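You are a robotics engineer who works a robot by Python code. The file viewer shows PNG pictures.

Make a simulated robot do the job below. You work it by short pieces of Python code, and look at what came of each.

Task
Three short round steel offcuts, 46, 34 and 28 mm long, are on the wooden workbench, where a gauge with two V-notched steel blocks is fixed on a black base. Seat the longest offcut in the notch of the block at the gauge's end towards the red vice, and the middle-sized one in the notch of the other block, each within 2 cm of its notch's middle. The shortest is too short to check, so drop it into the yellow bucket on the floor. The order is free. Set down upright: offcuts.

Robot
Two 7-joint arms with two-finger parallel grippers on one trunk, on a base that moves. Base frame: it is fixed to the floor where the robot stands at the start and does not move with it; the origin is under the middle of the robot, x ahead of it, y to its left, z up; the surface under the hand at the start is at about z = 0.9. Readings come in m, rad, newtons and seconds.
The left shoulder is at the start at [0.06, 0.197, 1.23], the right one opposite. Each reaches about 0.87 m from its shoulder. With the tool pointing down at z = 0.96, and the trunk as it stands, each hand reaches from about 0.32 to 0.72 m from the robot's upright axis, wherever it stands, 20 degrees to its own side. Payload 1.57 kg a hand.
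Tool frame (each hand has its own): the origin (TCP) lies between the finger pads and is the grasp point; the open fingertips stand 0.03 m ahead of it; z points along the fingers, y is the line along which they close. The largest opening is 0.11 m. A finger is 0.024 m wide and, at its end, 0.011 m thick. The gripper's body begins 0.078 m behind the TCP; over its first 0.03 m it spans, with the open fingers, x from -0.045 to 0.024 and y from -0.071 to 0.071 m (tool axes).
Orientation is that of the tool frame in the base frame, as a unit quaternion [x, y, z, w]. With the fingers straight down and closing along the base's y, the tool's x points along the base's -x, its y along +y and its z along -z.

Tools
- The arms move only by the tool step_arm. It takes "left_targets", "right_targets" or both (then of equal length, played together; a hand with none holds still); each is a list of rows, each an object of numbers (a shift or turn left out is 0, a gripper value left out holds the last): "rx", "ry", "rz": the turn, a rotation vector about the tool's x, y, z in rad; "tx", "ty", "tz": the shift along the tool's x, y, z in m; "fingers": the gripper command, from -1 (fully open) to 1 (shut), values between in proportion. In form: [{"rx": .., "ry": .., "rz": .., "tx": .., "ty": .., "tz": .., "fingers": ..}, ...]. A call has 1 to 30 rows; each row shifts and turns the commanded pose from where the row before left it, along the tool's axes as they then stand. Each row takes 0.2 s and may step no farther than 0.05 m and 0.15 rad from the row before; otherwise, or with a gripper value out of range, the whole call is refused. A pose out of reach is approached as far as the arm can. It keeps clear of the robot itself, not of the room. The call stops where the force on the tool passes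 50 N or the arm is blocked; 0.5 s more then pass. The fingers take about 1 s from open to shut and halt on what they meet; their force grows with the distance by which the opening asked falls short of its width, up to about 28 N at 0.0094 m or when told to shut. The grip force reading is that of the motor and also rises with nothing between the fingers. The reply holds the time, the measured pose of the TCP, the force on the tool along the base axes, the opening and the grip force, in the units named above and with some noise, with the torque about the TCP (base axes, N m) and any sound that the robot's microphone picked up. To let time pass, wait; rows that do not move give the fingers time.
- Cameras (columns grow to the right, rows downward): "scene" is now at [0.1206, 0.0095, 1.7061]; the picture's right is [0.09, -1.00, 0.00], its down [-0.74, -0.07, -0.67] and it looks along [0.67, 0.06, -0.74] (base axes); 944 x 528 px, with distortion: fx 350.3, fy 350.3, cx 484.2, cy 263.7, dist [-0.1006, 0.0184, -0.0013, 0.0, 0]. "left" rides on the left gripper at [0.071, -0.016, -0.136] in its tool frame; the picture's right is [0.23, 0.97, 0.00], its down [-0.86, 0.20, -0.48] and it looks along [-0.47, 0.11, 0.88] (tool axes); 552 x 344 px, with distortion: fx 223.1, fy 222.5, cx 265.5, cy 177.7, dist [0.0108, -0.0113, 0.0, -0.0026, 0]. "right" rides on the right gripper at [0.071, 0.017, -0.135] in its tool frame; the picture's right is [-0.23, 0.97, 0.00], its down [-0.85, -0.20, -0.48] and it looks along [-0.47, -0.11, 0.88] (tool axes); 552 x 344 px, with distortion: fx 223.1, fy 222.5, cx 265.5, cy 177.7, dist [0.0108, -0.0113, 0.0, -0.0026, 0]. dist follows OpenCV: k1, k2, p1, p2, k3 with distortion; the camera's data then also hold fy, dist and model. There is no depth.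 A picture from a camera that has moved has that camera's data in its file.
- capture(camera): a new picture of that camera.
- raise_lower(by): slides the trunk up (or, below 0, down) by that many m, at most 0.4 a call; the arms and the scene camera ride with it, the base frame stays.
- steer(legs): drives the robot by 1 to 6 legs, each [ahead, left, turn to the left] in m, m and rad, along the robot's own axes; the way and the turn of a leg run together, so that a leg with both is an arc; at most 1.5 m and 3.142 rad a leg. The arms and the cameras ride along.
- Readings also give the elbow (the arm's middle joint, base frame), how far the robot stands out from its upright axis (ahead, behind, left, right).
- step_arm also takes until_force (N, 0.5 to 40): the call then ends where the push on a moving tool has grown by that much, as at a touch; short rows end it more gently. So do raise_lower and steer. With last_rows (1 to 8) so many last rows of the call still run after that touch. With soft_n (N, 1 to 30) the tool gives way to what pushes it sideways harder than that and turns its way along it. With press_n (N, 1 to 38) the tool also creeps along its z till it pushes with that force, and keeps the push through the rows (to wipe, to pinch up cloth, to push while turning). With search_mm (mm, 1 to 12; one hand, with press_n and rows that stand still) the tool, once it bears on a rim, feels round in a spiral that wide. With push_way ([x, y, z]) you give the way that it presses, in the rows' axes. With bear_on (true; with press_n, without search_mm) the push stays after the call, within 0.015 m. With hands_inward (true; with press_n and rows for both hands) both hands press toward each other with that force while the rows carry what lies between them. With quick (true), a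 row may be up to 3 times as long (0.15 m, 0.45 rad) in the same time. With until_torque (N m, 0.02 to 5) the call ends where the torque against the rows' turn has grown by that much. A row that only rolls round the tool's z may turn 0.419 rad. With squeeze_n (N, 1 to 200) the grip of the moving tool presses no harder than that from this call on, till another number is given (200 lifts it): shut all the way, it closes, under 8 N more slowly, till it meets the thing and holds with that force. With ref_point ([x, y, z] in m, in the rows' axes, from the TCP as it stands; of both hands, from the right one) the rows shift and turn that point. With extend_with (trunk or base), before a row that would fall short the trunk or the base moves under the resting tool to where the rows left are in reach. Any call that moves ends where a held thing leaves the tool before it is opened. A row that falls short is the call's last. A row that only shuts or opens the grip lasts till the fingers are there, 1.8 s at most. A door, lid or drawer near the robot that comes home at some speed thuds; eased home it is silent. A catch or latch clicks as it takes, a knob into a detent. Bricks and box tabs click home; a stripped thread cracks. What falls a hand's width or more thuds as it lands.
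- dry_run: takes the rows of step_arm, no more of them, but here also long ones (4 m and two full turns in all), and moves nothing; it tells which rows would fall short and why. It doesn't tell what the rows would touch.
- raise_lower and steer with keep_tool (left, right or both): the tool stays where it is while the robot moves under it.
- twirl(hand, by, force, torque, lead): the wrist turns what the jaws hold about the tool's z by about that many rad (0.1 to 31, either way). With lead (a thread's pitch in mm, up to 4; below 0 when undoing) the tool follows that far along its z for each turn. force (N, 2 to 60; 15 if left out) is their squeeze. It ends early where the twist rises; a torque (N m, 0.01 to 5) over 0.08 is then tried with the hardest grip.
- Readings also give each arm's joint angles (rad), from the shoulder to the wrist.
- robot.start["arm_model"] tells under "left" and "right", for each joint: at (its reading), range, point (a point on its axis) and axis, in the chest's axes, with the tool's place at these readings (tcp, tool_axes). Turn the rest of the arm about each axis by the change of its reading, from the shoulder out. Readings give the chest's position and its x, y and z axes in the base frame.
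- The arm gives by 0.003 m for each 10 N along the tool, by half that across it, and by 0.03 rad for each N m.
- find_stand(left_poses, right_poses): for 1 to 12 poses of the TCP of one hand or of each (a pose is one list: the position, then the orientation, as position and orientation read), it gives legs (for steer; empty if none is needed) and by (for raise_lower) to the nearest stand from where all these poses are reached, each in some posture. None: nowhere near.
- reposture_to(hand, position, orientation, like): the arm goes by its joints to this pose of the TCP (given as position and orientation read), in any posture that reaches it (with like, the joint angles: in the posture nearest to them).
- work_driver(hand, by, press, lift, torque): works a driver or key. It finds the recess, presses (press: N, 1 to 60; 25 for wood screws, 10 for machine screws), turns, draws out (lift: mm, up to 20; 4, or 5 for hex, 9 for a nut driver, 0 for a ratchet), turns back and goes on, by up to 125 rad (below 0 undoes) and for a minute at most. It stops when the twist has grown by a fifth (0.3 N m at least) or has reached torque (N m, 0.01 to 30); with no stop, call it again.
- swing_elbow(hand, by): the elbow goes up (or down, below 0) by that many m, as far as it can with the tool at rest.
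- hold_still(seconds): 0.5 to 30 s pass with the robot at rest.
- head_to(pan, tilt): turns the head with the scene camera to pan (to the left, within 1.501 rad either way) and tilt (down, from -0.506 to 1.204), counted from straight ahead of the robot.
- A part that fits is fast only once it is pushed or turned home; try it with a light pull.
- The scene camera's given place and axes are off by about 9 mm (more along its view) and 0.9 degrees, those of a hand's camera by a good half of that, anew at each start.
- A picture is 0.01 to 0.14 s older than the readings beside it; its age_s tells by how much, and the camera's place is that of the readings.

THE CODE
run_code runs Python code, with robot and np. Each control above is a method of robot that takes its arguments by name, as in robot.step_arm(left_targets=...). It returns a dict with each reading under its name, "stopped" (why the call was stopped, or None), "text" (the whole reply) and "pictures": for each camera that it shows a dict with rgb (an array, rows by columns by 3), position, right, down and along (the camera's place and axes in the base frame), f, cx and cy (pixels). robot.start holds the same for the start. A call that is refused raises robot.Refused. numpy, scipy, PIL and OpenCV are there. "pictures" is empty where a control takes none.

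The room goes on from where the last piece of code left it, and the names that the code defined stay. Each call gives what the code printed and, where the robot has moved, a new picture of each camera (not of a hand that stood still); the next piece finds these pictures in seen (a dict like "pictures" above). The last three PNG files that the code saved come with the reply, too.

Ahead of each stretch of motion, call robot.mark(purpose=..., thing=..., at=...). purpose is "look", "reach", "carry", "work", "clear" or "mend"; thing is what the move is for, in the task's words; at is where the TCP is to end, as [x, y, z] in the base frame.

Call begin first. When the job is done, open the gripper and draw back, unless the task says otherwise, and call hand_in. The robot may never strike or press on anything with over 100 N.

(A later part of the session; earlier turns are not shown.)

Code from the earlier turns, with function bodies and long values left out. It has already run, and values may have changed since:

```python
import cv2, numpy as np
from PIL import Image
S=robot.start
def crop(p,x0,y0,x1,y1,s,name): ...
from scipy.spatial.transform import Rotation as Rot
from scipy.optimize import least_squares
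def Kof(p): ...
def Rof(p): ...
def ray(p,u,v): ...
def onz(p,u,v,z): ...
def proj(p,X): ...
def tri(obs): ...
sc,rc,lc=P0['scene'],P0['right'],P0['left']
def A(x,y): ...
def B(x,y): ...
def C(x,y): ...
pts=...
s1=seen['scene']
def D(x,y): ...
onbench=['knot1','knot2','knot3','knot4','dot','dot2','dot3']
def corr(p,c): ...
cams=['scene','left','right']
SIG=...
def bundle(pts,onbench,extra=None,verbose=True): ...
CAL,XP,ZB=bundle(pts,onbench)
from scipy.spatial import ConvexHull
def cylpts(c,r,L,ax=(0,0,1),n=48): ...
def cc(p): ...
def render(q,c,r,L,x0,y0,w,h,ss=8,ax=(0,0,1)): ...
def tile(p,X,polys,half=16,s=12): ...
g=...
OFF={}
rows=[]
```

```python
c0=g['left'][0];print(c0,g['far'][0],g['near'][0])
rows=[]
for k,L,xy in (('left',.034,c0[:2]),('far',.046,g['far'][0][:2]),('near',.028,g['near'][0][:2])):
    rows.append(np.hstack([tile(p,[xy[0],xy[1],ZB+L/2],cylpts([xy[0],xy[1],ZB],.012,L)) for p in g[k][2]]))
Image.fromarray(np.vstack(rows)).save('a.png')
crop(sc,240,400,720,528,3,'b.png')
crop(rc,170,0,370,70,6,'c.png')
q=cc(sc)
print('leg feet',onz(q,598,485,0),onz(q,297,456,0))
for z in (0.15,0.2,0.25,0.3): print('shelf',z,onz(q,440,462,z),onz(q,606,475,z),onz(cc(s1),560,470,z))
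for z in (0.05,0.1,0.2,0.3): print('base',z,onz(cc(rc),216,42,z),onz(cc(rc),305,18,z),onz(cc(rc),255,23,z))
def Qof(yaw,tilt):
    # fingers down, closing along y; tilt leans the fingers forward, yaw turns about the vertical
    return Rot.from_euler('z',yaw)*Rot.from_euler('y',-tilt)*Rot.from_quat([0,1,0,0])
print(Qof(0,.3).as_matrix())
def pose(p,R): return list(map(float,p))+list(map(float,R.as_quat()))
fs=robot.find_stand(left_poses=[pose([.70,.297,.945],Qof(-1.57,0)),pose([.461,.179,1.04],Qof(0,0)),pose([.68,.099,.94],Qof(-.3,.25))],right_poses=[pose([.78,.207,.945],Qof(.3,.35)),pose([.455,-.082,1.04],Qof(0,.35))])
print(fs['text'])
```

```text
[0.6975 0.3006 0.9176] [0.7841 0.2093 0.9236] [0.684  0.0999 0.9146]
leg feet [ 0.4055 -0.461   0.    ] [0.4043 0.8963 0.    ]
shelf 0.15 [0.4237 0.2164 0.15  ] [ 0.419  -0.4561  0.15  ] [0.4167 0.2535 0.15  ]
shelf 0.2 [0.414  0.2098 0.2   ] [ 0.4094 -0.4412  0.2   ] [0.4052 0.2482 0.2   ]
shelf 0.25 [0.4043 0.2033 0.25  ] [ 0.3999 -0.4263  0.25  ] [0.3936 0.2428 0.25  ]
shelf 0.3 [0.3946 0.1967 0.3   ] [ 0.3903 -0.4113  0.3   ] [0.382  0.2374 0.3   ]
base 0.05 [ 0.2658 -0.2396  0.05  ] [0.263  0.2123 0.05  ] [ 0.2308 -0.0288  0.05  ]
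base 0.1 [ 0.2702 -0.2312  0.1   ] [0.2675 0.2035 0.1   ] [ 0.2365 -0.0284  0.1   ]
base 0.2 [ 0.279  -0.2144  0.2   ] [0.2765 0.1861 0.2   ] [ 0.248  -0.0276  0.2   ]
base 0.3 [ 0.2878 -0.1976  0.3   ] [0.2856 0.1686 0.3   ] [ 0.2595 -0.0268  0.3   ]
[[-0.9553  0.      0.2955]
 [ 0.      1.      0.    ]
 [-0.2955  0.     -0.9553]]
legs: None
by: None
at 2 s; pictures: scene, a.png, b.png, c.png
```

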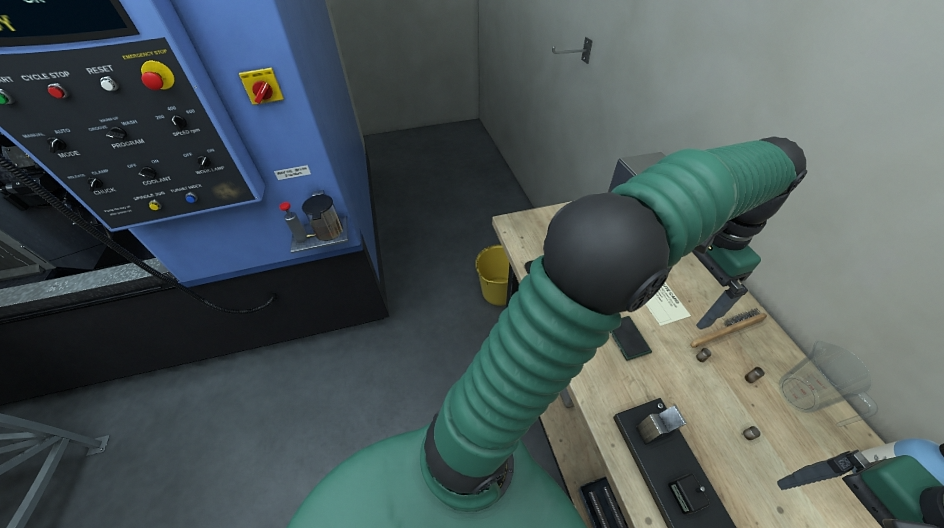

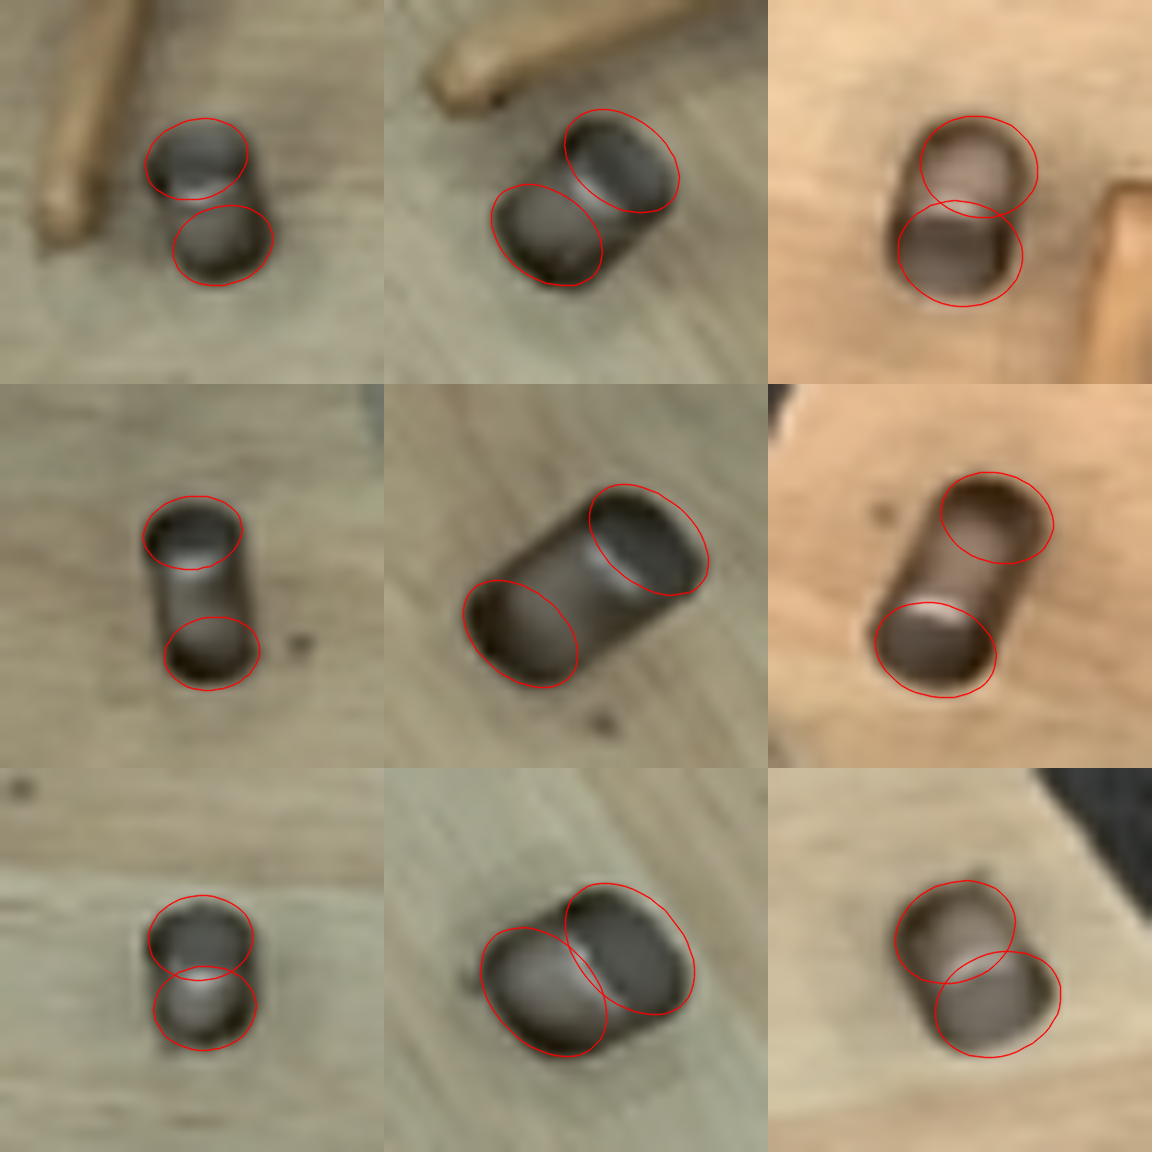

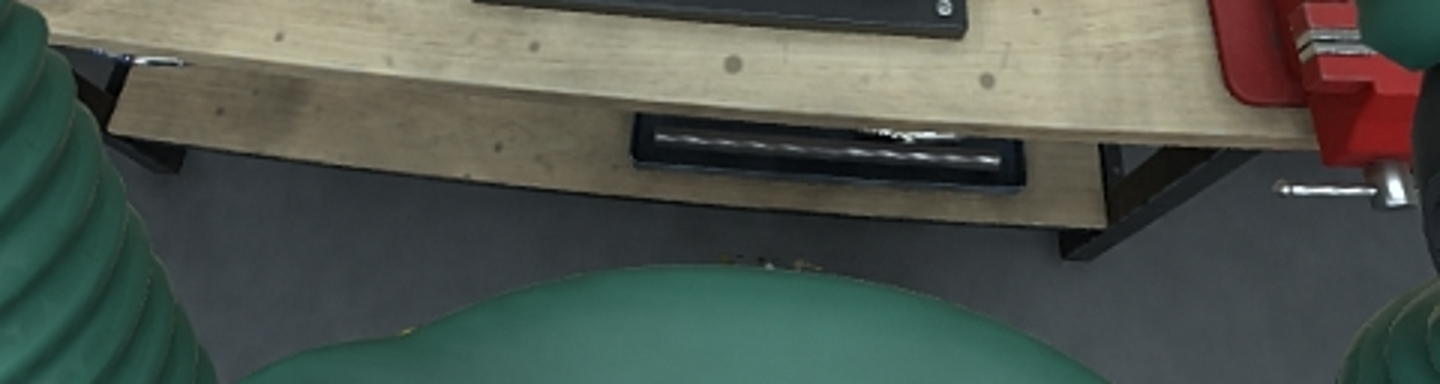

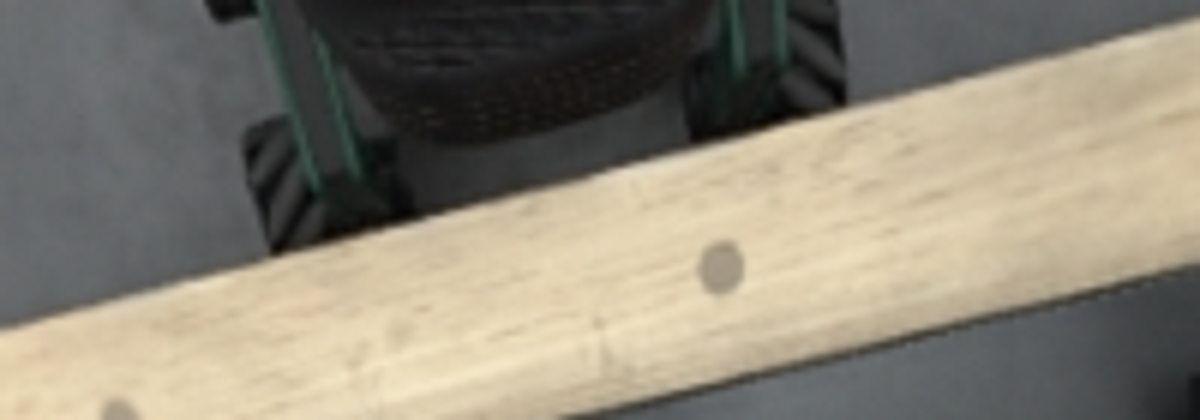

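```python
AM=S['arm_model']
def fk(h,q,full=False):
    m=AM[h];R=np.eye(3);t=np.zeros(3);P=[]
    for i in range(7):
        a=np.array(m['axis'][i]);a=a/np.linalg.norm(a);p=np.array(m['point'][i])
        P.append(R@p+t)
        Ri=Rot.from_rotvec(a*(q[i]-m['at'][i])).as_matrix();ti=p-Ri@p
        t=R@ti+t;R=R@Ri
    T=R@np.array(m['tcp'])+t;Rt=R@np.array(m['tool_axes']).T
    return (T,Rt,np.array(P)) if full else (T,Rt)
def ik(h,p,R,chest,q0=None,yawb=0.):
    m=AM[h];lo,hi=np.array(m['range']).T;q0=np.array(m['at'] if q0 is None else q0)
    Rb=Rot.from_euler('z',yawb).as_matrix();pl=Rb.T@(np.array(p)-chest);Rl=Rb.T@R.as_matrix()
    def f(q):
        T,Rt=fk(h,q);return np.r_[(T-pl)*100,Rot.from_matrix(Rt@Rl.T).as_rotvec()*20,(q-q0)*0.02]
    s=least_squares(f,np.clip(q0,lo+.06,hi-.06),bounds=(lo+.05,hi-.05))
    T,Rt,P=fk(h,s.x,True);return s.x,np.linalg.norm(T-pl),P@Rb.T+chest
for st in ([.06,.2,1.229],[.06,.25,1.229],[.06,0.0,1.229]):
    print('stand',st)
    for nm,h,p,R in [('mid pick','left',[.6975,.30,.942],Qof(-1.57,0)),('mid pick+','left',[.6975,.30,.942],Qof(1.57,0)),('mid above','left',[.6975,.30,1.08],Qof(-1.57,0)),('mid place','left',[.461,.179,1.04],Qof(0,0)),('short','left',[.68,.099,.94],Qof(-.4,.3)),
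       ('long','right',[.775,.206,.945],Qof(.3,.4)),('long','right',[.775,.206,.945],Qof(.3,.5)),('long place','right',[.453,-.082,1.04],Qof(0,.45)),('long L','left',[.775,.206,.945],Qof(0,.4)),('long place L','left',[.453,-.082,1.04],Qof(0,.4))]:
        q,e,P=ik(h,p,R,np.array(st));print('  ',nm,q.round(2),round(e,4),P[3].round(2))
```

```text
stand [0.06, 0.2, 1.229]
   mid pick [-0.06  1.21  0.24  0.89 -0.25  1.06 -1.3 ] 0.0 [0.42 0.37 1.31]
   mid pick+ [-0.28  1.22 -0.28  0.89  0.3   1.06  1.61] 0.0 [0.41 0.32 1.31]
   mid above [-0.07  1.01  0.24  0.84 -0.2   1.32 -1.32] 0.0 [0.4  0.37 1.37]
   mid place [-0.5   0.48  0.07  1.94 -0.05  0.73  0.6 ] 0.0 [0.27 0.31 1.49]
   short [-0.5   1.13 -0.01  1.08 -0.03  0.63  0.12] 0.0 [0.38 0.25 1.33]
   long [-0.28  1.27  0.05  0.82 -0.07  0.66  0.04] 0.0 [0.41 0.09 1.29]
   long [-0.27  1.19  0.06  1.01 -0.12  0.44  0.07] 0.0 [0.41 0.08 1.31]
   long place [ 1.05  0.26  0.73  2.52 -0.36  0.04 -0.01] 0.0051 [ 0.19 -0.08  1.52]
   long L [-0.38  1.27 -0.14  0.81 -0.01  0.68  0.37] 0.0 [0.4  0.29 1.29]
   long place L [-1.25  0.87 -0.24  1.3  -0.24  0.81  1.26] 0.0 [0.21 0.15 1.4 ]
stand [0.06, 0.25, 1.229]
   mid pick [-0.17  1.26  0.21  0.79 -0.23  1.11 -1.24] 0.0 [0.42 0.39 1.29]
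   mid pick+ [-0.34  1.27 -0.25  0.79  0.27  1.11  1.71] 0.0 [0.41 0.35 1.29]
   mid above [-0.17  1.07  0.21  0.72 -0.19  1.37 -1.26] 0.0 [0.4  0.39 1.35]
   mid place [-0.61  0.55  0.06  1.81 -0.04  0.78  0.69] 0.0 [0.27 0.33 1.48]
   short [-0.58  1.24 -0.02  0.86 -0.05  0.75  0.21] 0.0 [0.37 0.28 1.3 ]
   long [-0.18  1.21  0.09  0.95 -0.08  0.59 -0.05] 0.0 [0.41 0.11 1.31]
   long [-0.15  1.15  0.12  1.11 -0.13  0.39 -0.02] 0.0 [0.41 0.1  1.33]
   long place [ 0.17  0.24 -0.38  2.48  1.47  0.31 -1.93] 0.0 [0.22 0.02 1.52]
   long L [-0.44  1.39 -0.13  0.57 -0.05  0.82  0.47] 0.0 [0.4  0.32 1.25]
   long place L [-1.24  1.04 -0.21  0.97 -0.22  0.98  1.25] 0.0 [0.22 0.18 1.36]
stand [0.06, 0.0, 1.229]
   mid pick [ 0.28  1.22  0.24  0.88 -0.26  1.06 -1.64] 0.0 [0.41 0.27 1.3 ]
   mid pick+ [ 0.06  1.22 -0.27  0.88  0.29  1.07  1.27] 0.0 [0.42 0.22 1.3 ]
   mid above [ 0.27  1.01  0.23  0.82 -0.2   1.32 -1.67] 0.0 [0.39 0.26 1.37]
   mid place [-0.02  0.33  0.04  2.19 -0.02  0.63  0.07] 0.0 [0.25 0.19 1.51]
   short [-0.06  0.95  0.11  1.49 -0.01  0.42 -0.28] 0.0 [0.39 0.17 1.38]
   long [-0.58  1.58 -0.01  0.23 -0.13  0.81  0.34] 0.0296 [ 0.38 -0.03  1.19]
   long [-0.6   1.59 -0.06  0.23 -0.12  0.76  0.37] 0.0208 [ 0.37 -0.03  1.19]
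   long place [-0.5   0.21 -0.03  2.51 -1.49  0.19  1.92] 0.0 [ 0.2  -0.15  1.53]
   long L [ 0.    1.14 -0.03  1.09  0.07  0.51 -0.06] 0.0 [0.41 0.2  1.33]
   long place L [-1.33  0.49 -0.55  2.1  -0.14  0.35  0.99] 0.0 [0.18 0.03 1.49]
at 2 s; pictures: none, as the robot has not moved
```

```python
ST={}
def upd(r):
    ST.update({k:v for k,v in r.items() if k not in('pictures',)}); return r
def show(r,h='left'):
    print('t',r.get('clock'),'stopped',r.get('stopped'),'| pos',r[h+'_position'],'ori',r[h+'_orientation'],'F',r[h+'_contact_force'],'T',r[h+'_wrist_torque'],'gap',r[h+'_finger_gap'],'grip',r[h+'_grip_force'],'q',r[h+'_joint angles'],'elbow',r[h+'_elbow'],'base',r['robot x, y, heading'],'chest',r['chest position'])
robot.mark(purpose="reach",thing="longest offcut",at=[0.554,0.3245,1.241])
upd(robot.head_to(pan=0.15,tilt=0.92))
r=upd(robot.steer(legs=[[0.062,0,0]])); print(r['text'])
```

```text
clock: 5.2
left_position: [0.5501, 0.3239, 1.2421]
left_orientation: [0.0, 1.0, -0.001, -0.002]
left_contact_force: [0.4, -0.3, -0.1]
left_wrist_torque: [0.01, -0.01, 0.01]
left_finger_gap: 0.1099
left_grip_force: 0.0
left_joint angles: [0.269, 0.332, -0.026, 1.433, 0.009, 1.377, -0.295]
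left_elbow: [0.2502, 0.2347, 1.5127]
right_position: [0.5083, -0.0363, 1.2358]
right_orientation: [0.0, 1.0, -0.002, -0.001]
right_contact_force: [0.3, 0.7, 0.3]
right_wrist_torque: [0.01, -0.02, 0.04]
right_finger_gap: 0.1098
right_grip_force: 0.0
right_joint angles: [-0.403, 0.243, -0.01, 1.58, 0.002, 1.319, 0.391]
right_elbow: [0.2222, -0.1538, 1.5234]
trunk travel left (down, up): [-0.725, 0.265]
robot x, y, heading: [0.0606, 0.0009, -0.002]
stands out: [0.535, 0.312, 0.396, 0.284]
chest position: [0.0633, 0.0003, 1.2293]
chest axes: [[1.0, -0.0001, -0.0014], [0.0001, 1.0, -0.001], [0.0014, 0.001, 1.0]]
head pan, tilt: [0.148, 0.918]
at 5 s; pictures: scene, right, left
```

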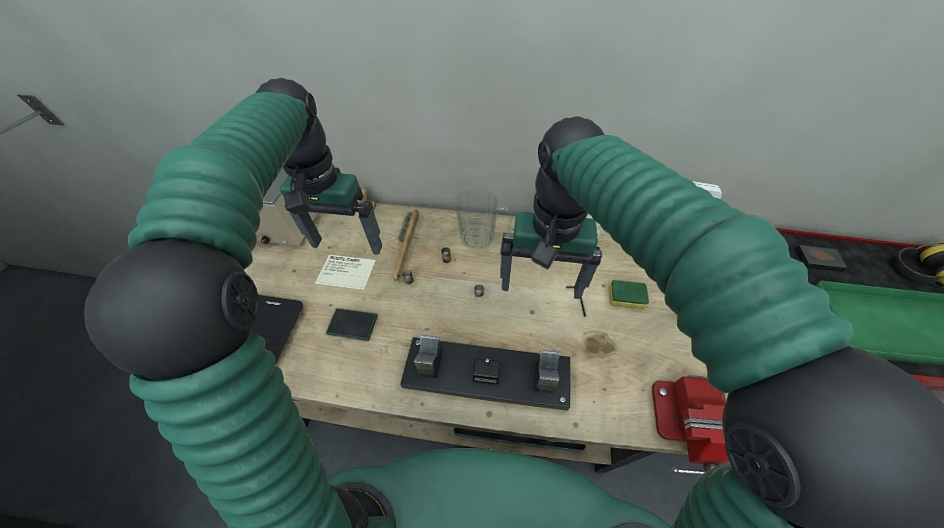

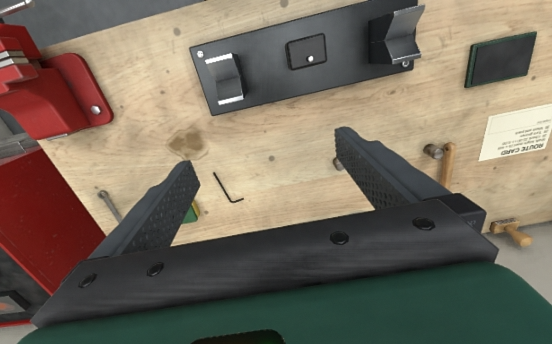

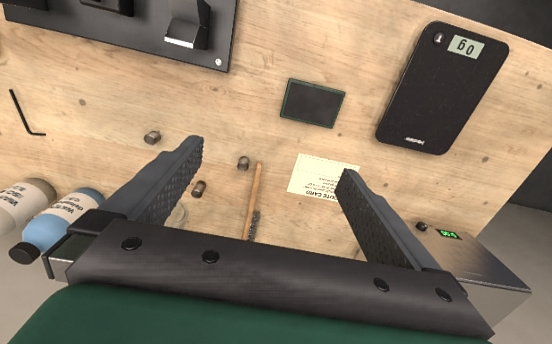

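```python
def tag(P):
    for k,p in P.items(): p['cam']=k
    return dict(P)
P2=tag(seen)
OF={'far':([.7841,.2091],.046),'left':([.6975,.2998],.034),'near':([.684,.0995],.028)}
def overlay(p,box,s,polys=(),dots=(),name='a.png'):
    x0,y0,x1,y1=box;q=cc(p)
    im=cv2.resize(np.ascontiguousarray(p['rgb'][y0:y1,x0:x1]),None,fx=s,fy=s,interpolation=cv2.INTER_CUBIC)
    for P in polys:
        uv=(proj(q,P)-[x0,y0]+.5)*s-.5;cv2.polylines(im,[np.round(uv).astype(np.int32)],True,(255,0,0),1,cv2.LINE_AA)
    for X in dots:
        uv=(proj(q,X)[0]-[x0,y0]+.5)*s-.5
        if np.all(abs(uv)<1e4): cv2.circle(im,tuple(int(round(a)) for a in uv),2,(0,255,255),-1)
    if name: Image.fromarray(im).save(name)
    return im
cyl=[c for k,(xy,L) in OF.items() for c in cylpts([*xy,ZB],.012,L)]
overlay(P2['left'],(0,0,340,260),4,cyl,XP.values(),'a.png')
overlay(P2['scene'],(370,220,610,430),5,cyl,XP.values(),'b.png')
from scipy.spatial.transform import Slerp
from scipy.interpolate import CubicSpline, PchipInterpolator
def cur(h): return np.array(ST[h+'_position']),Rot.from_quat(ST[h+'_orientation'])
def gapcmd(g): return float(np.clip(1-2*g/0.11,-1,1))
def plan(h,wps,R1=None,n=None,gap=None,vmax=.04,wmax=.12,rspan=(0,1),gspan=(0,.7),start=None):
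    p0,R0=start if start is not None else cur(h); R1=R0 if R1 is None else R1
    W=np.array([p0]+[np.array(w,float) for w in wps]); d=np.r_[0,np.cumsum(np.maximum(np.linalg.norm(np.diff(W,axis=0),axis=1),1e-5))]
    sp=PchipInterpolator(d/d[-1],W) if len(W)>2 else (lambda s:W[0]+np.multiply.outer(s,W[1]-W[0]))
    rv=(R0.inv()*R1).as_rotvec()
    def ease(t,a=.25):
        return np.where(t<a,t*t/(2*a*(1-a)),np.where(t>1-a,1-(1-t)**2/(2*a*(1-a)),(t-a/2)/(1-a)))
    for N in ([n] if n else range(2,31)):
        t=np.linspace(0,1,N+1);s=ease(t);P=sp(s);u=ease(np.clip((t-rspan[0])/(rspan[1]-rspan[0]),0,1))
        if np.linalg.norm(np.diff(P,axis=0),axis=1).max()<=vmax and np.diff(u).max()*np.linalg.norm(rv)<=wmax: break
    Rs=[R0*Rot.from_rotvec(rv*a) for a in u];rows=[];g0=ST[h+'_finger_gap']
    for i in range(N):
        tt=Rs[i].inv().apply(P[i+1]-P[i]);rr=(Rs[i].inv()*Rs[i+1]).as_rotvec()
        row=dict(zip(('tx','ty','tz','rx','ry','rz'),map(float,np.r_[tt,rr])))
        if gap is not None and t[i+1]>gspan[0]: row['fingers']=gapcmd(g0+(gap-g0)*min(1,(t[i+1]-gspan[0])/(gspan[1]-gspan[0])))
        rows.append(row)
    return rows
TILT=0.32;RL=Qof(0,TILT);zt=RL.as_matrix()[:,2]
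G1=np.array([.7841,.2091,ZB+.029])-0.018*zt
pre=G1-0.075*zt
print(G1,pre)
rowsL=plan('left',[[.68,.24,1.14],pre],RL,gap=.056)
rowsR=plan('right',[[.47,-.34,1.28]],Qof(0,0),n=len(rowsL))
print(len(rowsL))
print(robot.dry_run(left_targets=rowsL+[{'tz':.075}],right_targets=rowsR+[{}])['text'])
```

```text
[0.7784 0.2091 0.9467] [0.7548 0.2091 1.0179]
12
every row is in reach
at 5 s; pictures: scene, a.png, b.png
```

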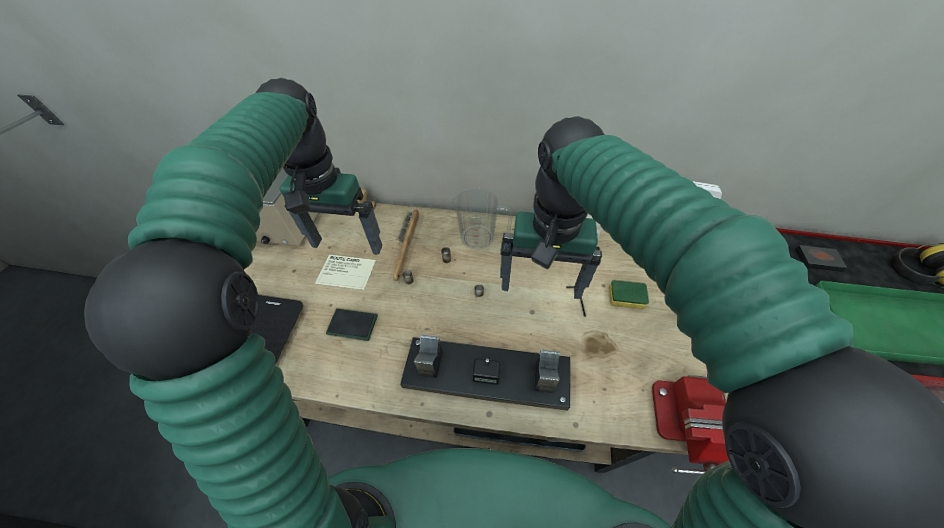

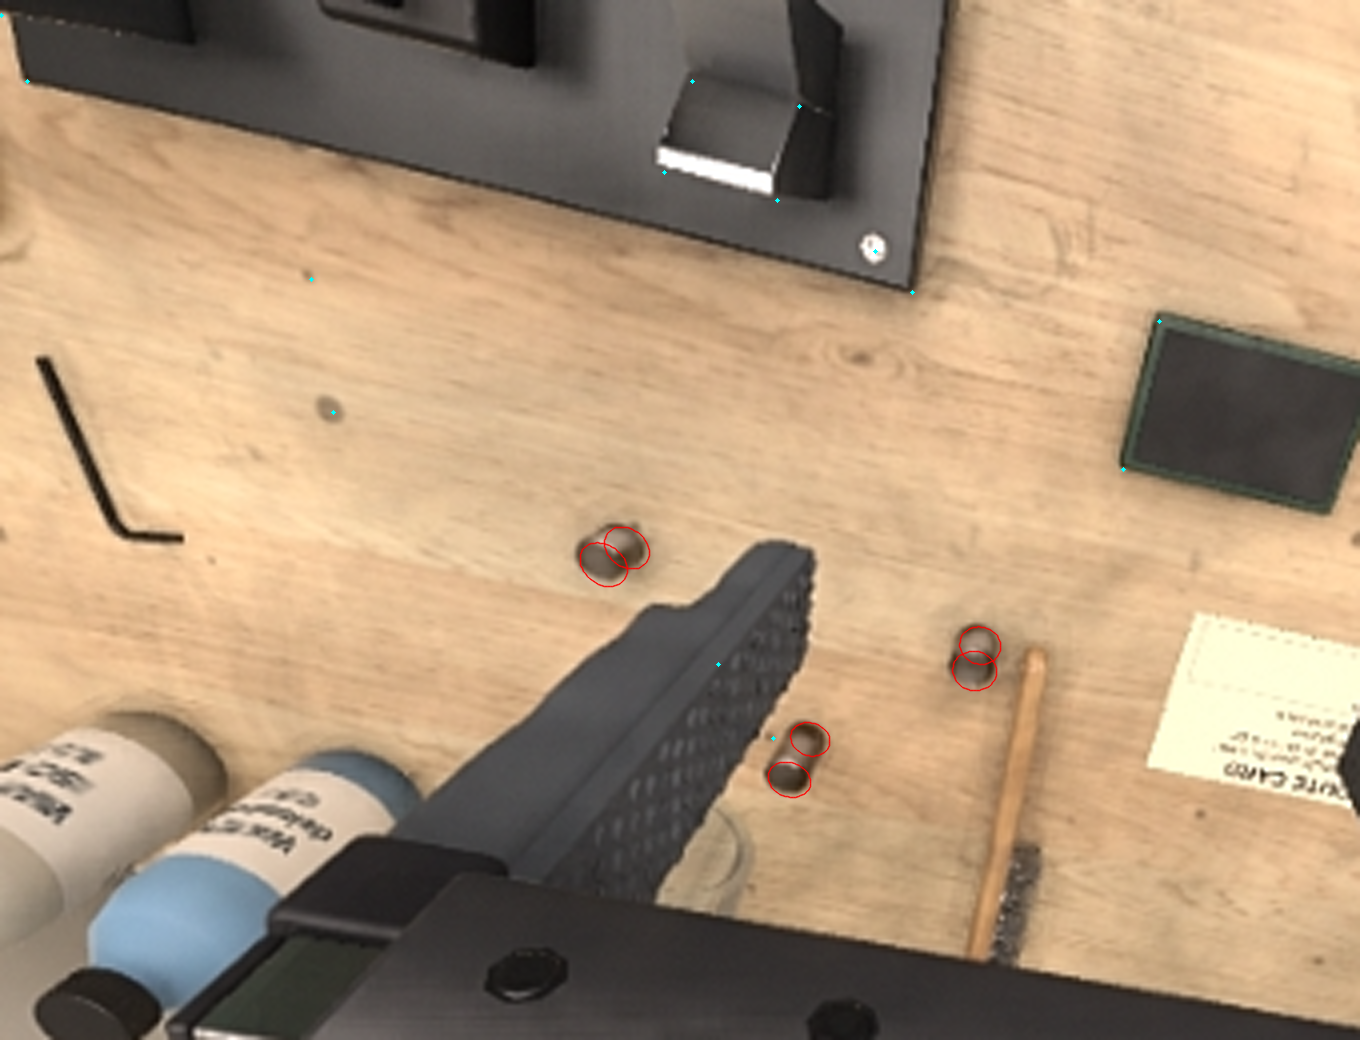

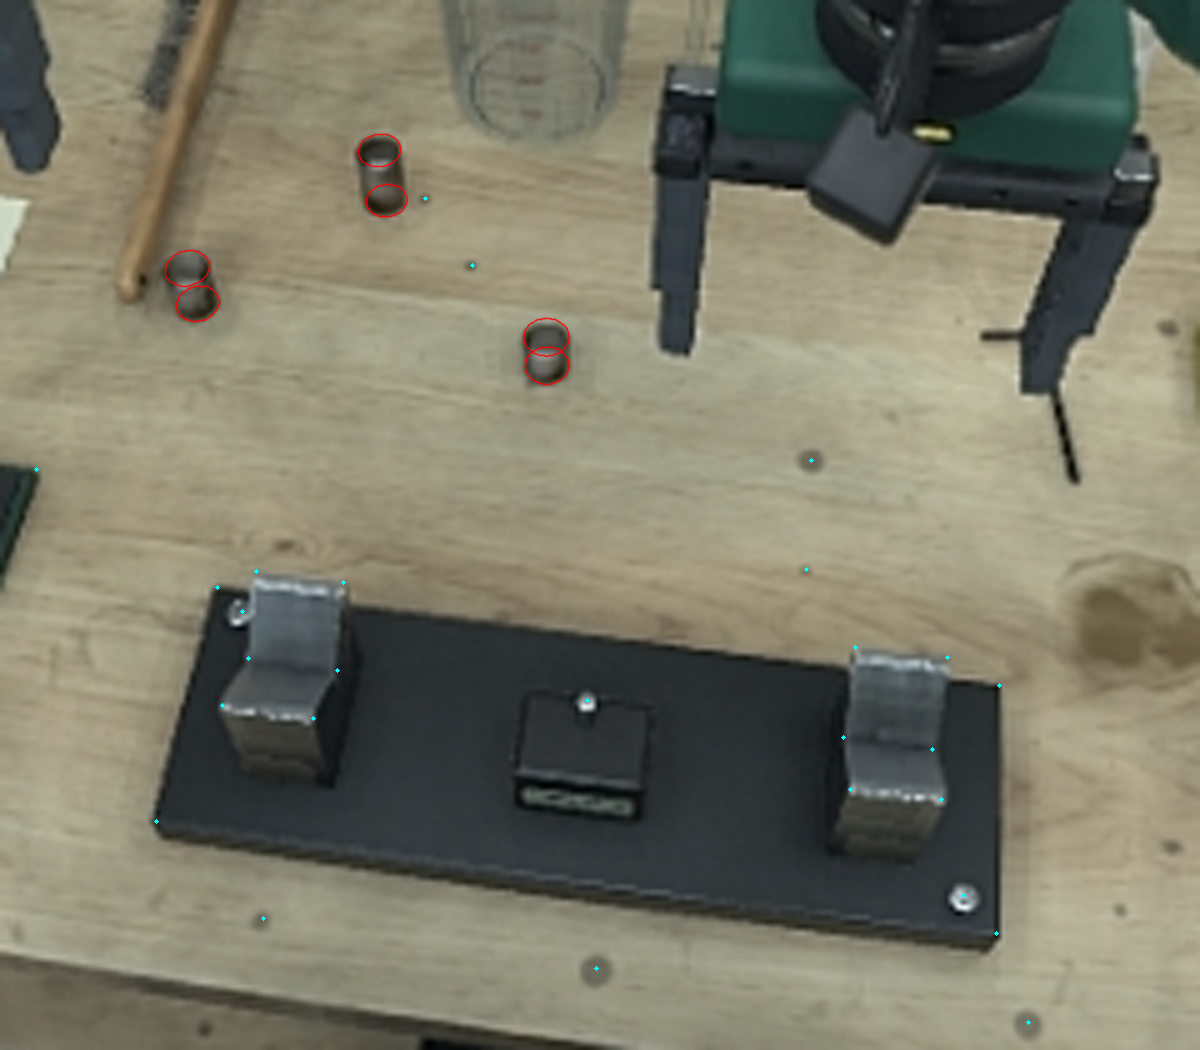

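```python
robot.mark(purpose="reach",thing="longest offcut",at=list(map(float,G1)))
r=upd(robot.step_arm(left_targets=rowsL,right_targets=rowsR)); show(r); show(r,'right')
P3={'left':robot.capture(camera='left')['pictures']['left']};tag(P3)
overlay(P3['left'],(100,20,500,320),3,cyl,XP.values(),'a.png')
```

```text
t 8.9 stopped None | pos [0.754, 0.2092, 1.0203] ori [-0.002, 0.987, 0.0, 0.16] F [-0.2, -0.3, -0.5] T [0.0, -0.02, 0.03] gap 0.056 grip 0.1 q [0.031, 0.941, 0.016, 1.182, -0.005, 0.695, -0.016] elbow [0.3917, 0.2052, 1.3847] base [0.0604, 0.0009, -0.002] chest [0.0648, -0.0006, 1.2297]
t 8.9 stopped None | pos [0.4707, -0.3404, 1.2797] ori [-0.001, 1.0, 0.003, -0.001] F [0.1, 0.4, -0.1] T [0.0, 0.01, -0.03] gap 0.1098 grip 0.1 q [0.082, 0.098, -0.339, 1.628, 0.037, 1.422, -0.428] elbow [0.184, -0.2146, 1.5329] base [0.0604, 0.0009, -0.002] chest [0.0648, -0.0006, 1.2297]
at 9 s; pictures: scene, right, left, a.png
```

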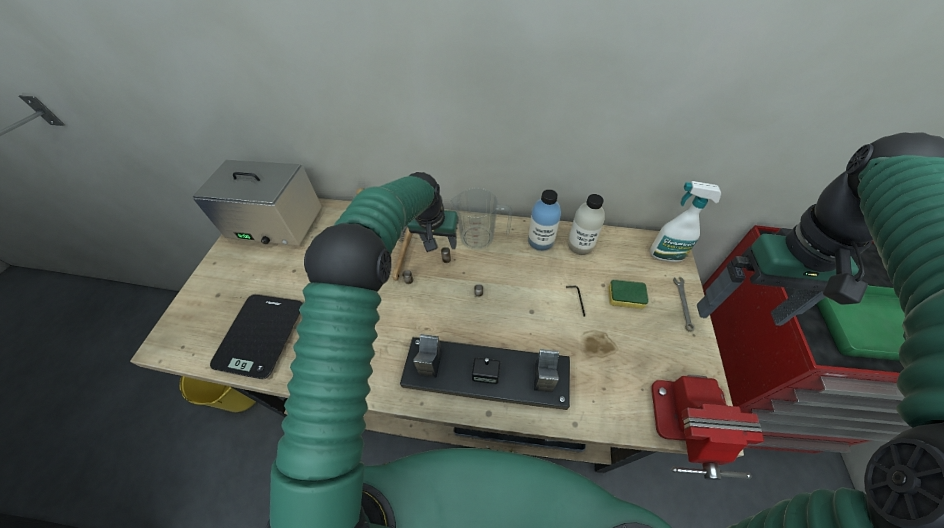

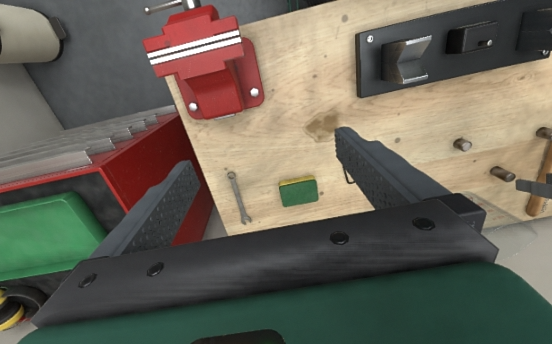

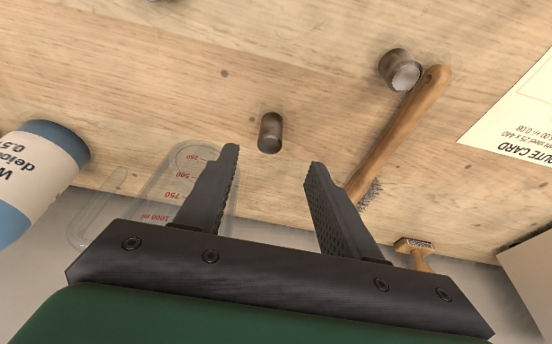

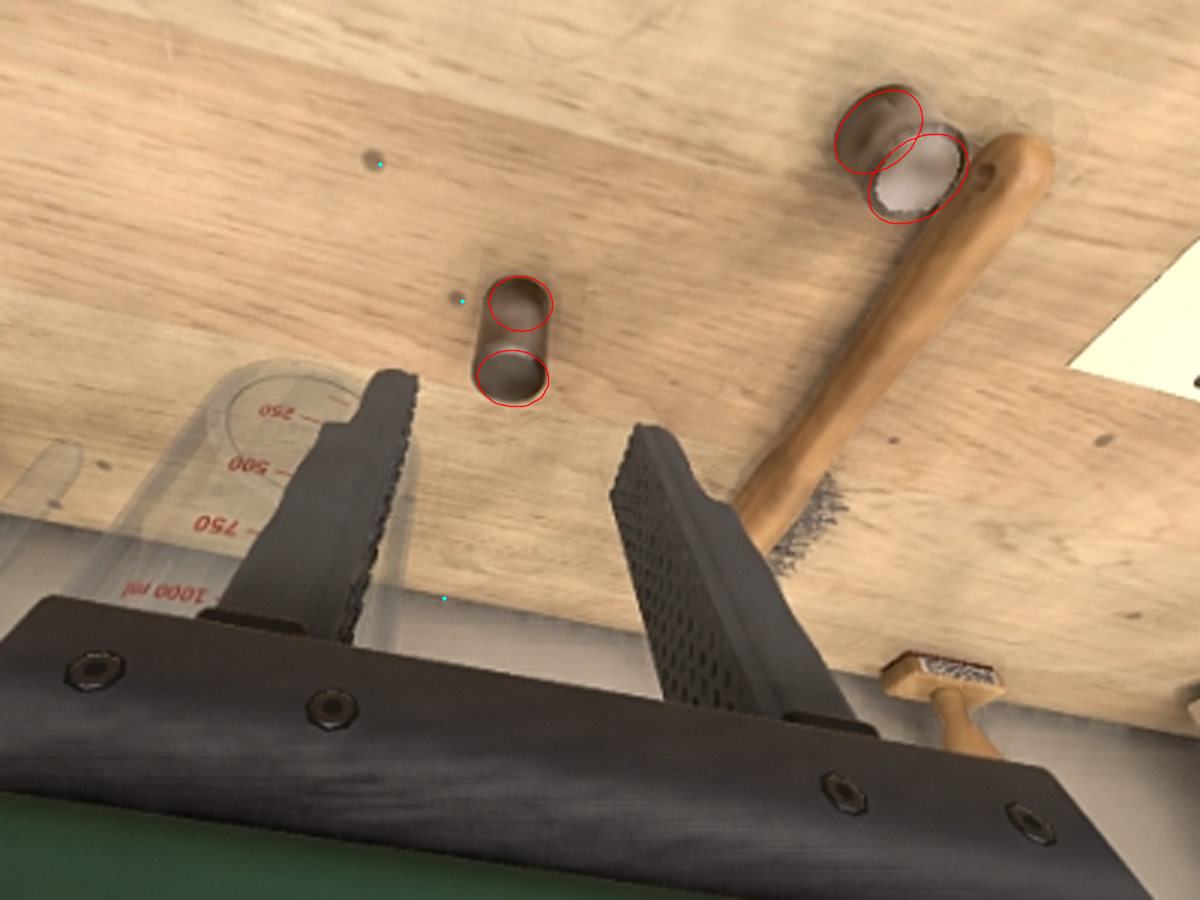

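```python
P3['right']=seen['right'];P3['scene']=seen['scene'];tag(P3)
def blob(p,X,rad=4,dark=True):
    u,v=proj(cc(p),X)[0];H,W=p['rgb'].shape[:2]
    if not(rad+3<u<W-rad-4 and rad+3<v<H-rad-4): return None
    g=p['rgb'].astype(float).mean(2)
    for it in range(6):
        x0,y0=int(round(u))-rad-2,int(round(v))-rad-2;w=g[y0:y0+2*rad+5,x0:x0+2*rad+5]
        if w.shape!=(2*rad+5,2*rad+5): return None
        yy,xx=np.mgrid[y0:y0+2*rad+5,x0:x0+2*rad+5];d=np.hypot(xx-u,yy-v)
        bg=np.median(w[d>rad]);m=(bg-w) if dark else (w-bg);pk=m[d<=rad].max();m=np.clip(m-.35*pk,0,None)*(d<=rad)
        u,v=(m*xx).sum()/m.sum(),(m*yy).sum()/m.sum()
    return (p,u,v),pk/bg
for nm,p,keys in (('l2',P2['left'],['knot1','dot','dot3']),('r2',P2['right'],['knot1','dot']),('s2',P2['scene'],['knot1','dot','dot2','knot2','knot3','knot4']),('l3',P3['left'],['dot2','dot3']),('r3',P3['right'],['knot1','knot4','dot'])):
    for k in keys:
        b=blob(p,XP[k],5 if nm=='l3' else 3)
        if b is None: continue
        print(nm,k,np.round(np.array(b[0][1:])-proj(cc(p),XP[k])[0],1),round(b[1],2))
        if b[1]>.06 and not (nm=='r3' and k=='knot1'): pts[k].append(b[0])
Tp,Tr=cur('left')
def tool(x,T=None):
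    p,R=T if T is not None else cur('left'); return p+R.apply(np.array(x,float))
g_=ST['left_finger_gap']/2
fing=[tool([[.012,s*g_,.03],[-.012,s*g_,.03],[-.012,s*g_,-.02],[.012,s*g_,-.02]]) for s in(1,-1)]+[tool([[.012,s*g_,.03],[.012,s*(g_+.011),.03]]) for s in (1,-1)]
overlay(P3['left'],(200,95,360,235),7,cyl+fing,XP.values(),'a.png');
```

```text
l2 knot1 [-0.9 -0.3] 0.33
l2 dot [-1.1 -1.4] 0.29
l2 dot3 [2.2 2.6] 0.32
r2 knot1 [-0.7  0.2] 0.32
r2 dot [-0.8 -0.4] 0.23
s2 knot1 [-0.1 -0. ] 0.36
s2 dot [-0.2  0.4] 0.27
s2 dot2 [-0.3  0.2] 0.38
s2 knot2 [-0.2  0.6] 0.32
s2 knot3 [-0.4  0.7] 0.31
s2 knot4 [-0.1  0.6] 0.29
l3 dot2 [-2.1 -1.5] 0.36
l3 dot3 [-1.7 -1. ] 0.31
r3 knot1 [-0.5  1. ] 0.32
r3 knot4 [-0.3  1.1] 0.25
r3 dot [-0.4  0.4] 0.21
at 9 s; pictures: a.png
```

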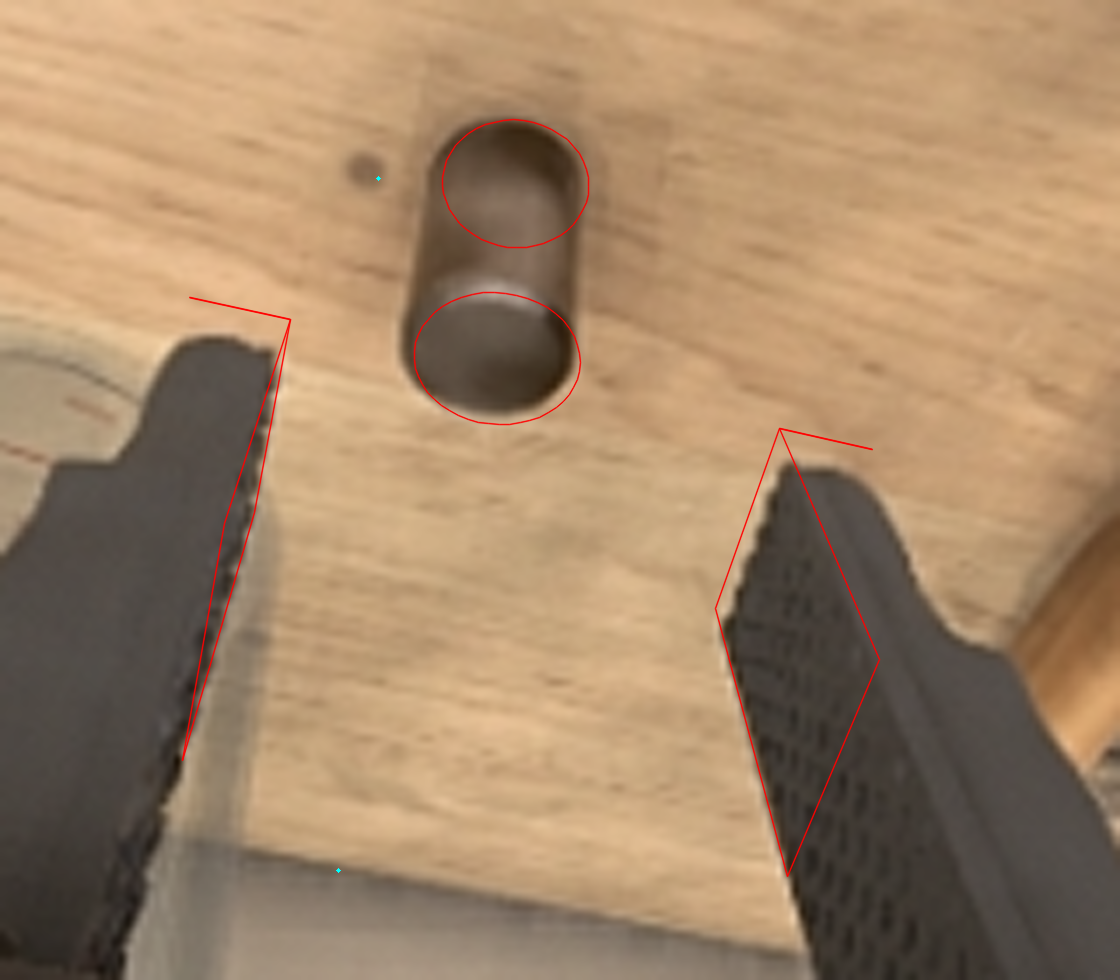

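```python
pts['dot3']=[o for o in pts['dot3'] if o[0] is not P2['left']]
pts.pop('pad near-right',None)
l2=P2['left']
def C2(x,y): return (l2,(x+.5)/4-.5,(y+.5)/4-.5)
pts['screwL'].append(C2(873,247)); pts['Lb far-left'].append(C2(772,194)); pts['Lb far-right'].append(C2(657,163)); pts['dot3'].append(C2(769,735))
CAL,XP,ZB=bundle(pts,onbench)
OF={'far':([.7835,.2077],.046),'left':([.6965,.2985],.034),'near':([.683,.0985],.028)}
def cyls(): return [c for k,(xy,L) in OF.items() for c in cylpts([*xy,ZB],.0125,L)]
a=overlay(P3['left'],(200,95,360,235),5,cyls()+fing,XP.values(),None)
b=overlay(P3['left'],(350,10,470,150),5,cyls()+fing,XP.values(),None)
Image.fromarray(np.hstack([a,b])).save('a.png')
```

```text
zb 0.902341601579803 0.0027571122303119487 cost 42.71775340266818
{'scene': array([-0.0026, -0.0064, -0.0059, -0.0007,  0.011 ,  0.0124]), 'left': array([-0.0041, -0.0028, -0.0001,  0.0003, -0.0125,  0.0007]), 'right': array([ 0.0007,  0.0044,  0.0041,  0.0043,  0.0086, -0.0047])}
knot1 [ 0.6432 -0.0491  0.9024] [0.0018 0.0015 0.0028] [0.4, 0.1, 0.5, 0.1, 0.5, 0.4, 0.2]
knot2 [0.3718 0.0308 0.9023] [0.0011 0.001  0.0028] [0.3, 0.3, 0.1, 0.3]
knot3 [0.3729 0.1828 0.9023] [0.0012 0.0012 0.0028] [0.2, 0.2, 0.3, 0.1, 0.5]
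knot4 [ 0.3724 -0.1603  0.9023] [0.0012 0.0012 0.0028] [0.3, 0.3, 0.7, 1.0]
dot [ 0.5795 -0.0501  0.9024] [0.0016 0.0014 0.0028] [0.5, 0.2, 0.6, 0.4, 1.0, 0.5, 0.4, 0.7]
screwR [ 0.4149 -0.1245  0.9349] [0.0017 0.0017 0.0054] [0.2, 0.2]
screwL [0.5048 0.2191 0.935 ] [0.0015 0.0015 0.0033] [0.5, 0.5, 0.3, 0.4]
probe [0.461  0.0473 0.9908] [0.0013 0.0012 0.0028] [0.1, 0.2, 0.1, 0.2]
Lb near-left [0.4301 0.1972 1.0105] [0.0013 0.0014 0.0027] [0.5, 0.1, 0.3, 0.1]
Lb near-right [0.4302 0.1583 1.0104] [0.0013 0.0013 0.0027] [0.9, 0.7, 0.3, 0.3]
Lb far-left [0.4915 0.1971 1.0114] [0.0014 0.0014 0.0027] [0.5, 0.2, 0.8, 0.3, 0.7]
Lb far-right [0.4911 0.1579 1.0126] [0.0014 0.0013 0.0027] [0.1, 0.1, 1.6, 0.3, 1.0]
Lb V left [0.4614 0.1971 0.9875] [0.0014 0.0014 0.0029] [0.4, 0.6, 0.0, 0.5]
Lb V right [0.4623 0.1579 0.9851] [0.0014 0.0013 0.0028] [0.1, 0.5, 0.5, 0.2]
Rb near-left [ 0.4301 -0.0646  1.0078] [0.0018 0.0014 0.0053] [0.2, 0.1]
Rb near-right [ 0.4289 -0.1012  1.0127] [0.0018 0.0016 0.0051] [0.1, 0.1]
Rb far-left [ 0.4922 -0.0637  1.0096] [0.0015 0.0014 0.0028] [0.4, 0.2, 0.1]
Rb far-right [ 0.4927 -0.103   1.0093] [0.0031 0.0021 0.0071] [0.1, 0.1]
Rb V left [ 0.4618 -0.0637  0.9836] [0.0014 0.0014 0.0029] [0.4, 0.4, 0.4]
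Rb V right [ 0.4609 -0.102   0.9835] [0.0023 0.0019 0.0063] [0.5, 0.3]
base near-left [0.4026 0.2359 0.9254] [0.0013 0.0014 0.0032] [0.3, 0.2, 0.2, 0.4]
base near-right [ 0.4019 -0.1405  0.9295] [0.0016 0.0018 0.0053] [0.3, 0.3]
base far-right [ 0.5191 -0.1422  0.9256] [0.0017 0.0018 0.0033] [0.2, 0.2, 0.0]
base far-left [0.5192 0.2362 0.9263] [0.0019 0.0016 0.0039] [0.1, 0.2, 0.3]
dot2 [0.7439 0.1488 0.9024] [0.002  0.0017 0.0028] [0.3, 0.3, 0.0, 0.3, 0.2]
dot3 [0.7878 0.1838 0.9024] [0.0024 0.0018 0.0028] [0.2, 0.6, 0.2, 0.0, 0.7]
pad far-right [0.5788 0.352  0.9095] [0.0032 0.0024 0.0059] [0.2, 0.4, 0.5]
at 9 s; pictures: a.png
```

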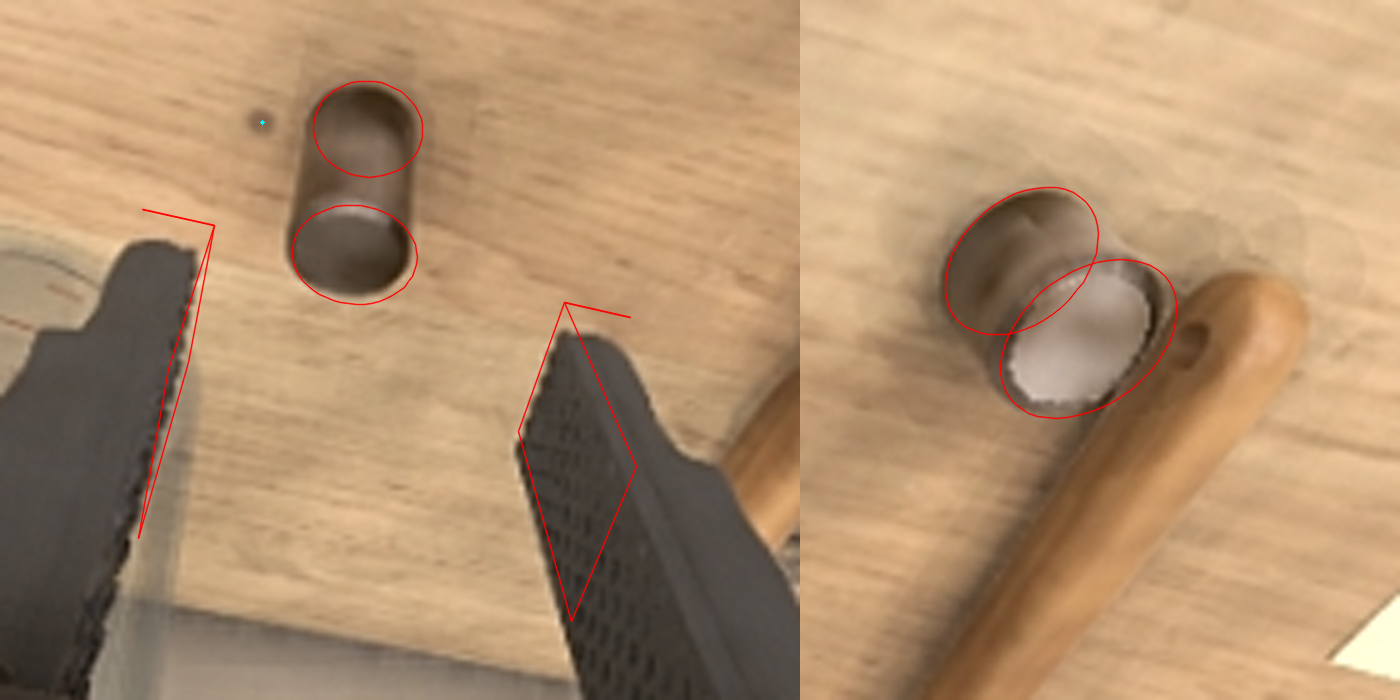

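```python
OF['far']=([.7825,.2068],.046)
G1=np.array([.7825,.207,.930])-0.018*zt
robot.mark(purpose="reach",thing="longest offcut",at=list(map(float,G1)))
r=upd(robot.step_arm(left_targets=plan('left',[G1],RL,gap=.042,vmax=.022,gspan=(.3,1)))); show(r)
def fingers():
    g_=ST['left_finger_gap']/2
    return [tool([[.010,s*g_,.029],[-.012,s*g_,.029],[-.012,s*g_,-.02],[.012,s*g_,-.02]]) for s in(1,-1)]
def cap(c='left'):
    p=robot.capture(camera=c)['pictures'][c];p['cam']=c;return p
p4=cap();overlay(p4,(200,110,360,250),7,cyls()+fingers(),XP.values(),'a.png');
```

```text
t 10.4 stopped None | pos [0.7771, 0.2055, 0.9465] ori [0.001, 0.987, 0.001, 0.159] F [0.2, 0.5, -0.5] T [0.0, 0.04, -0.03] gap 0.0418 grip 0.1 q [0.024, 1.168, 0.014, 0.986, -0.009, 0.667, -0.017] elbow [0.4184, 0.2006, 1.3196] base [0.0604, 0.0009, -0.002] chest [0.065, -0.0006, 1.2297]
at 10 s; pictures: scene, left, a.png
```

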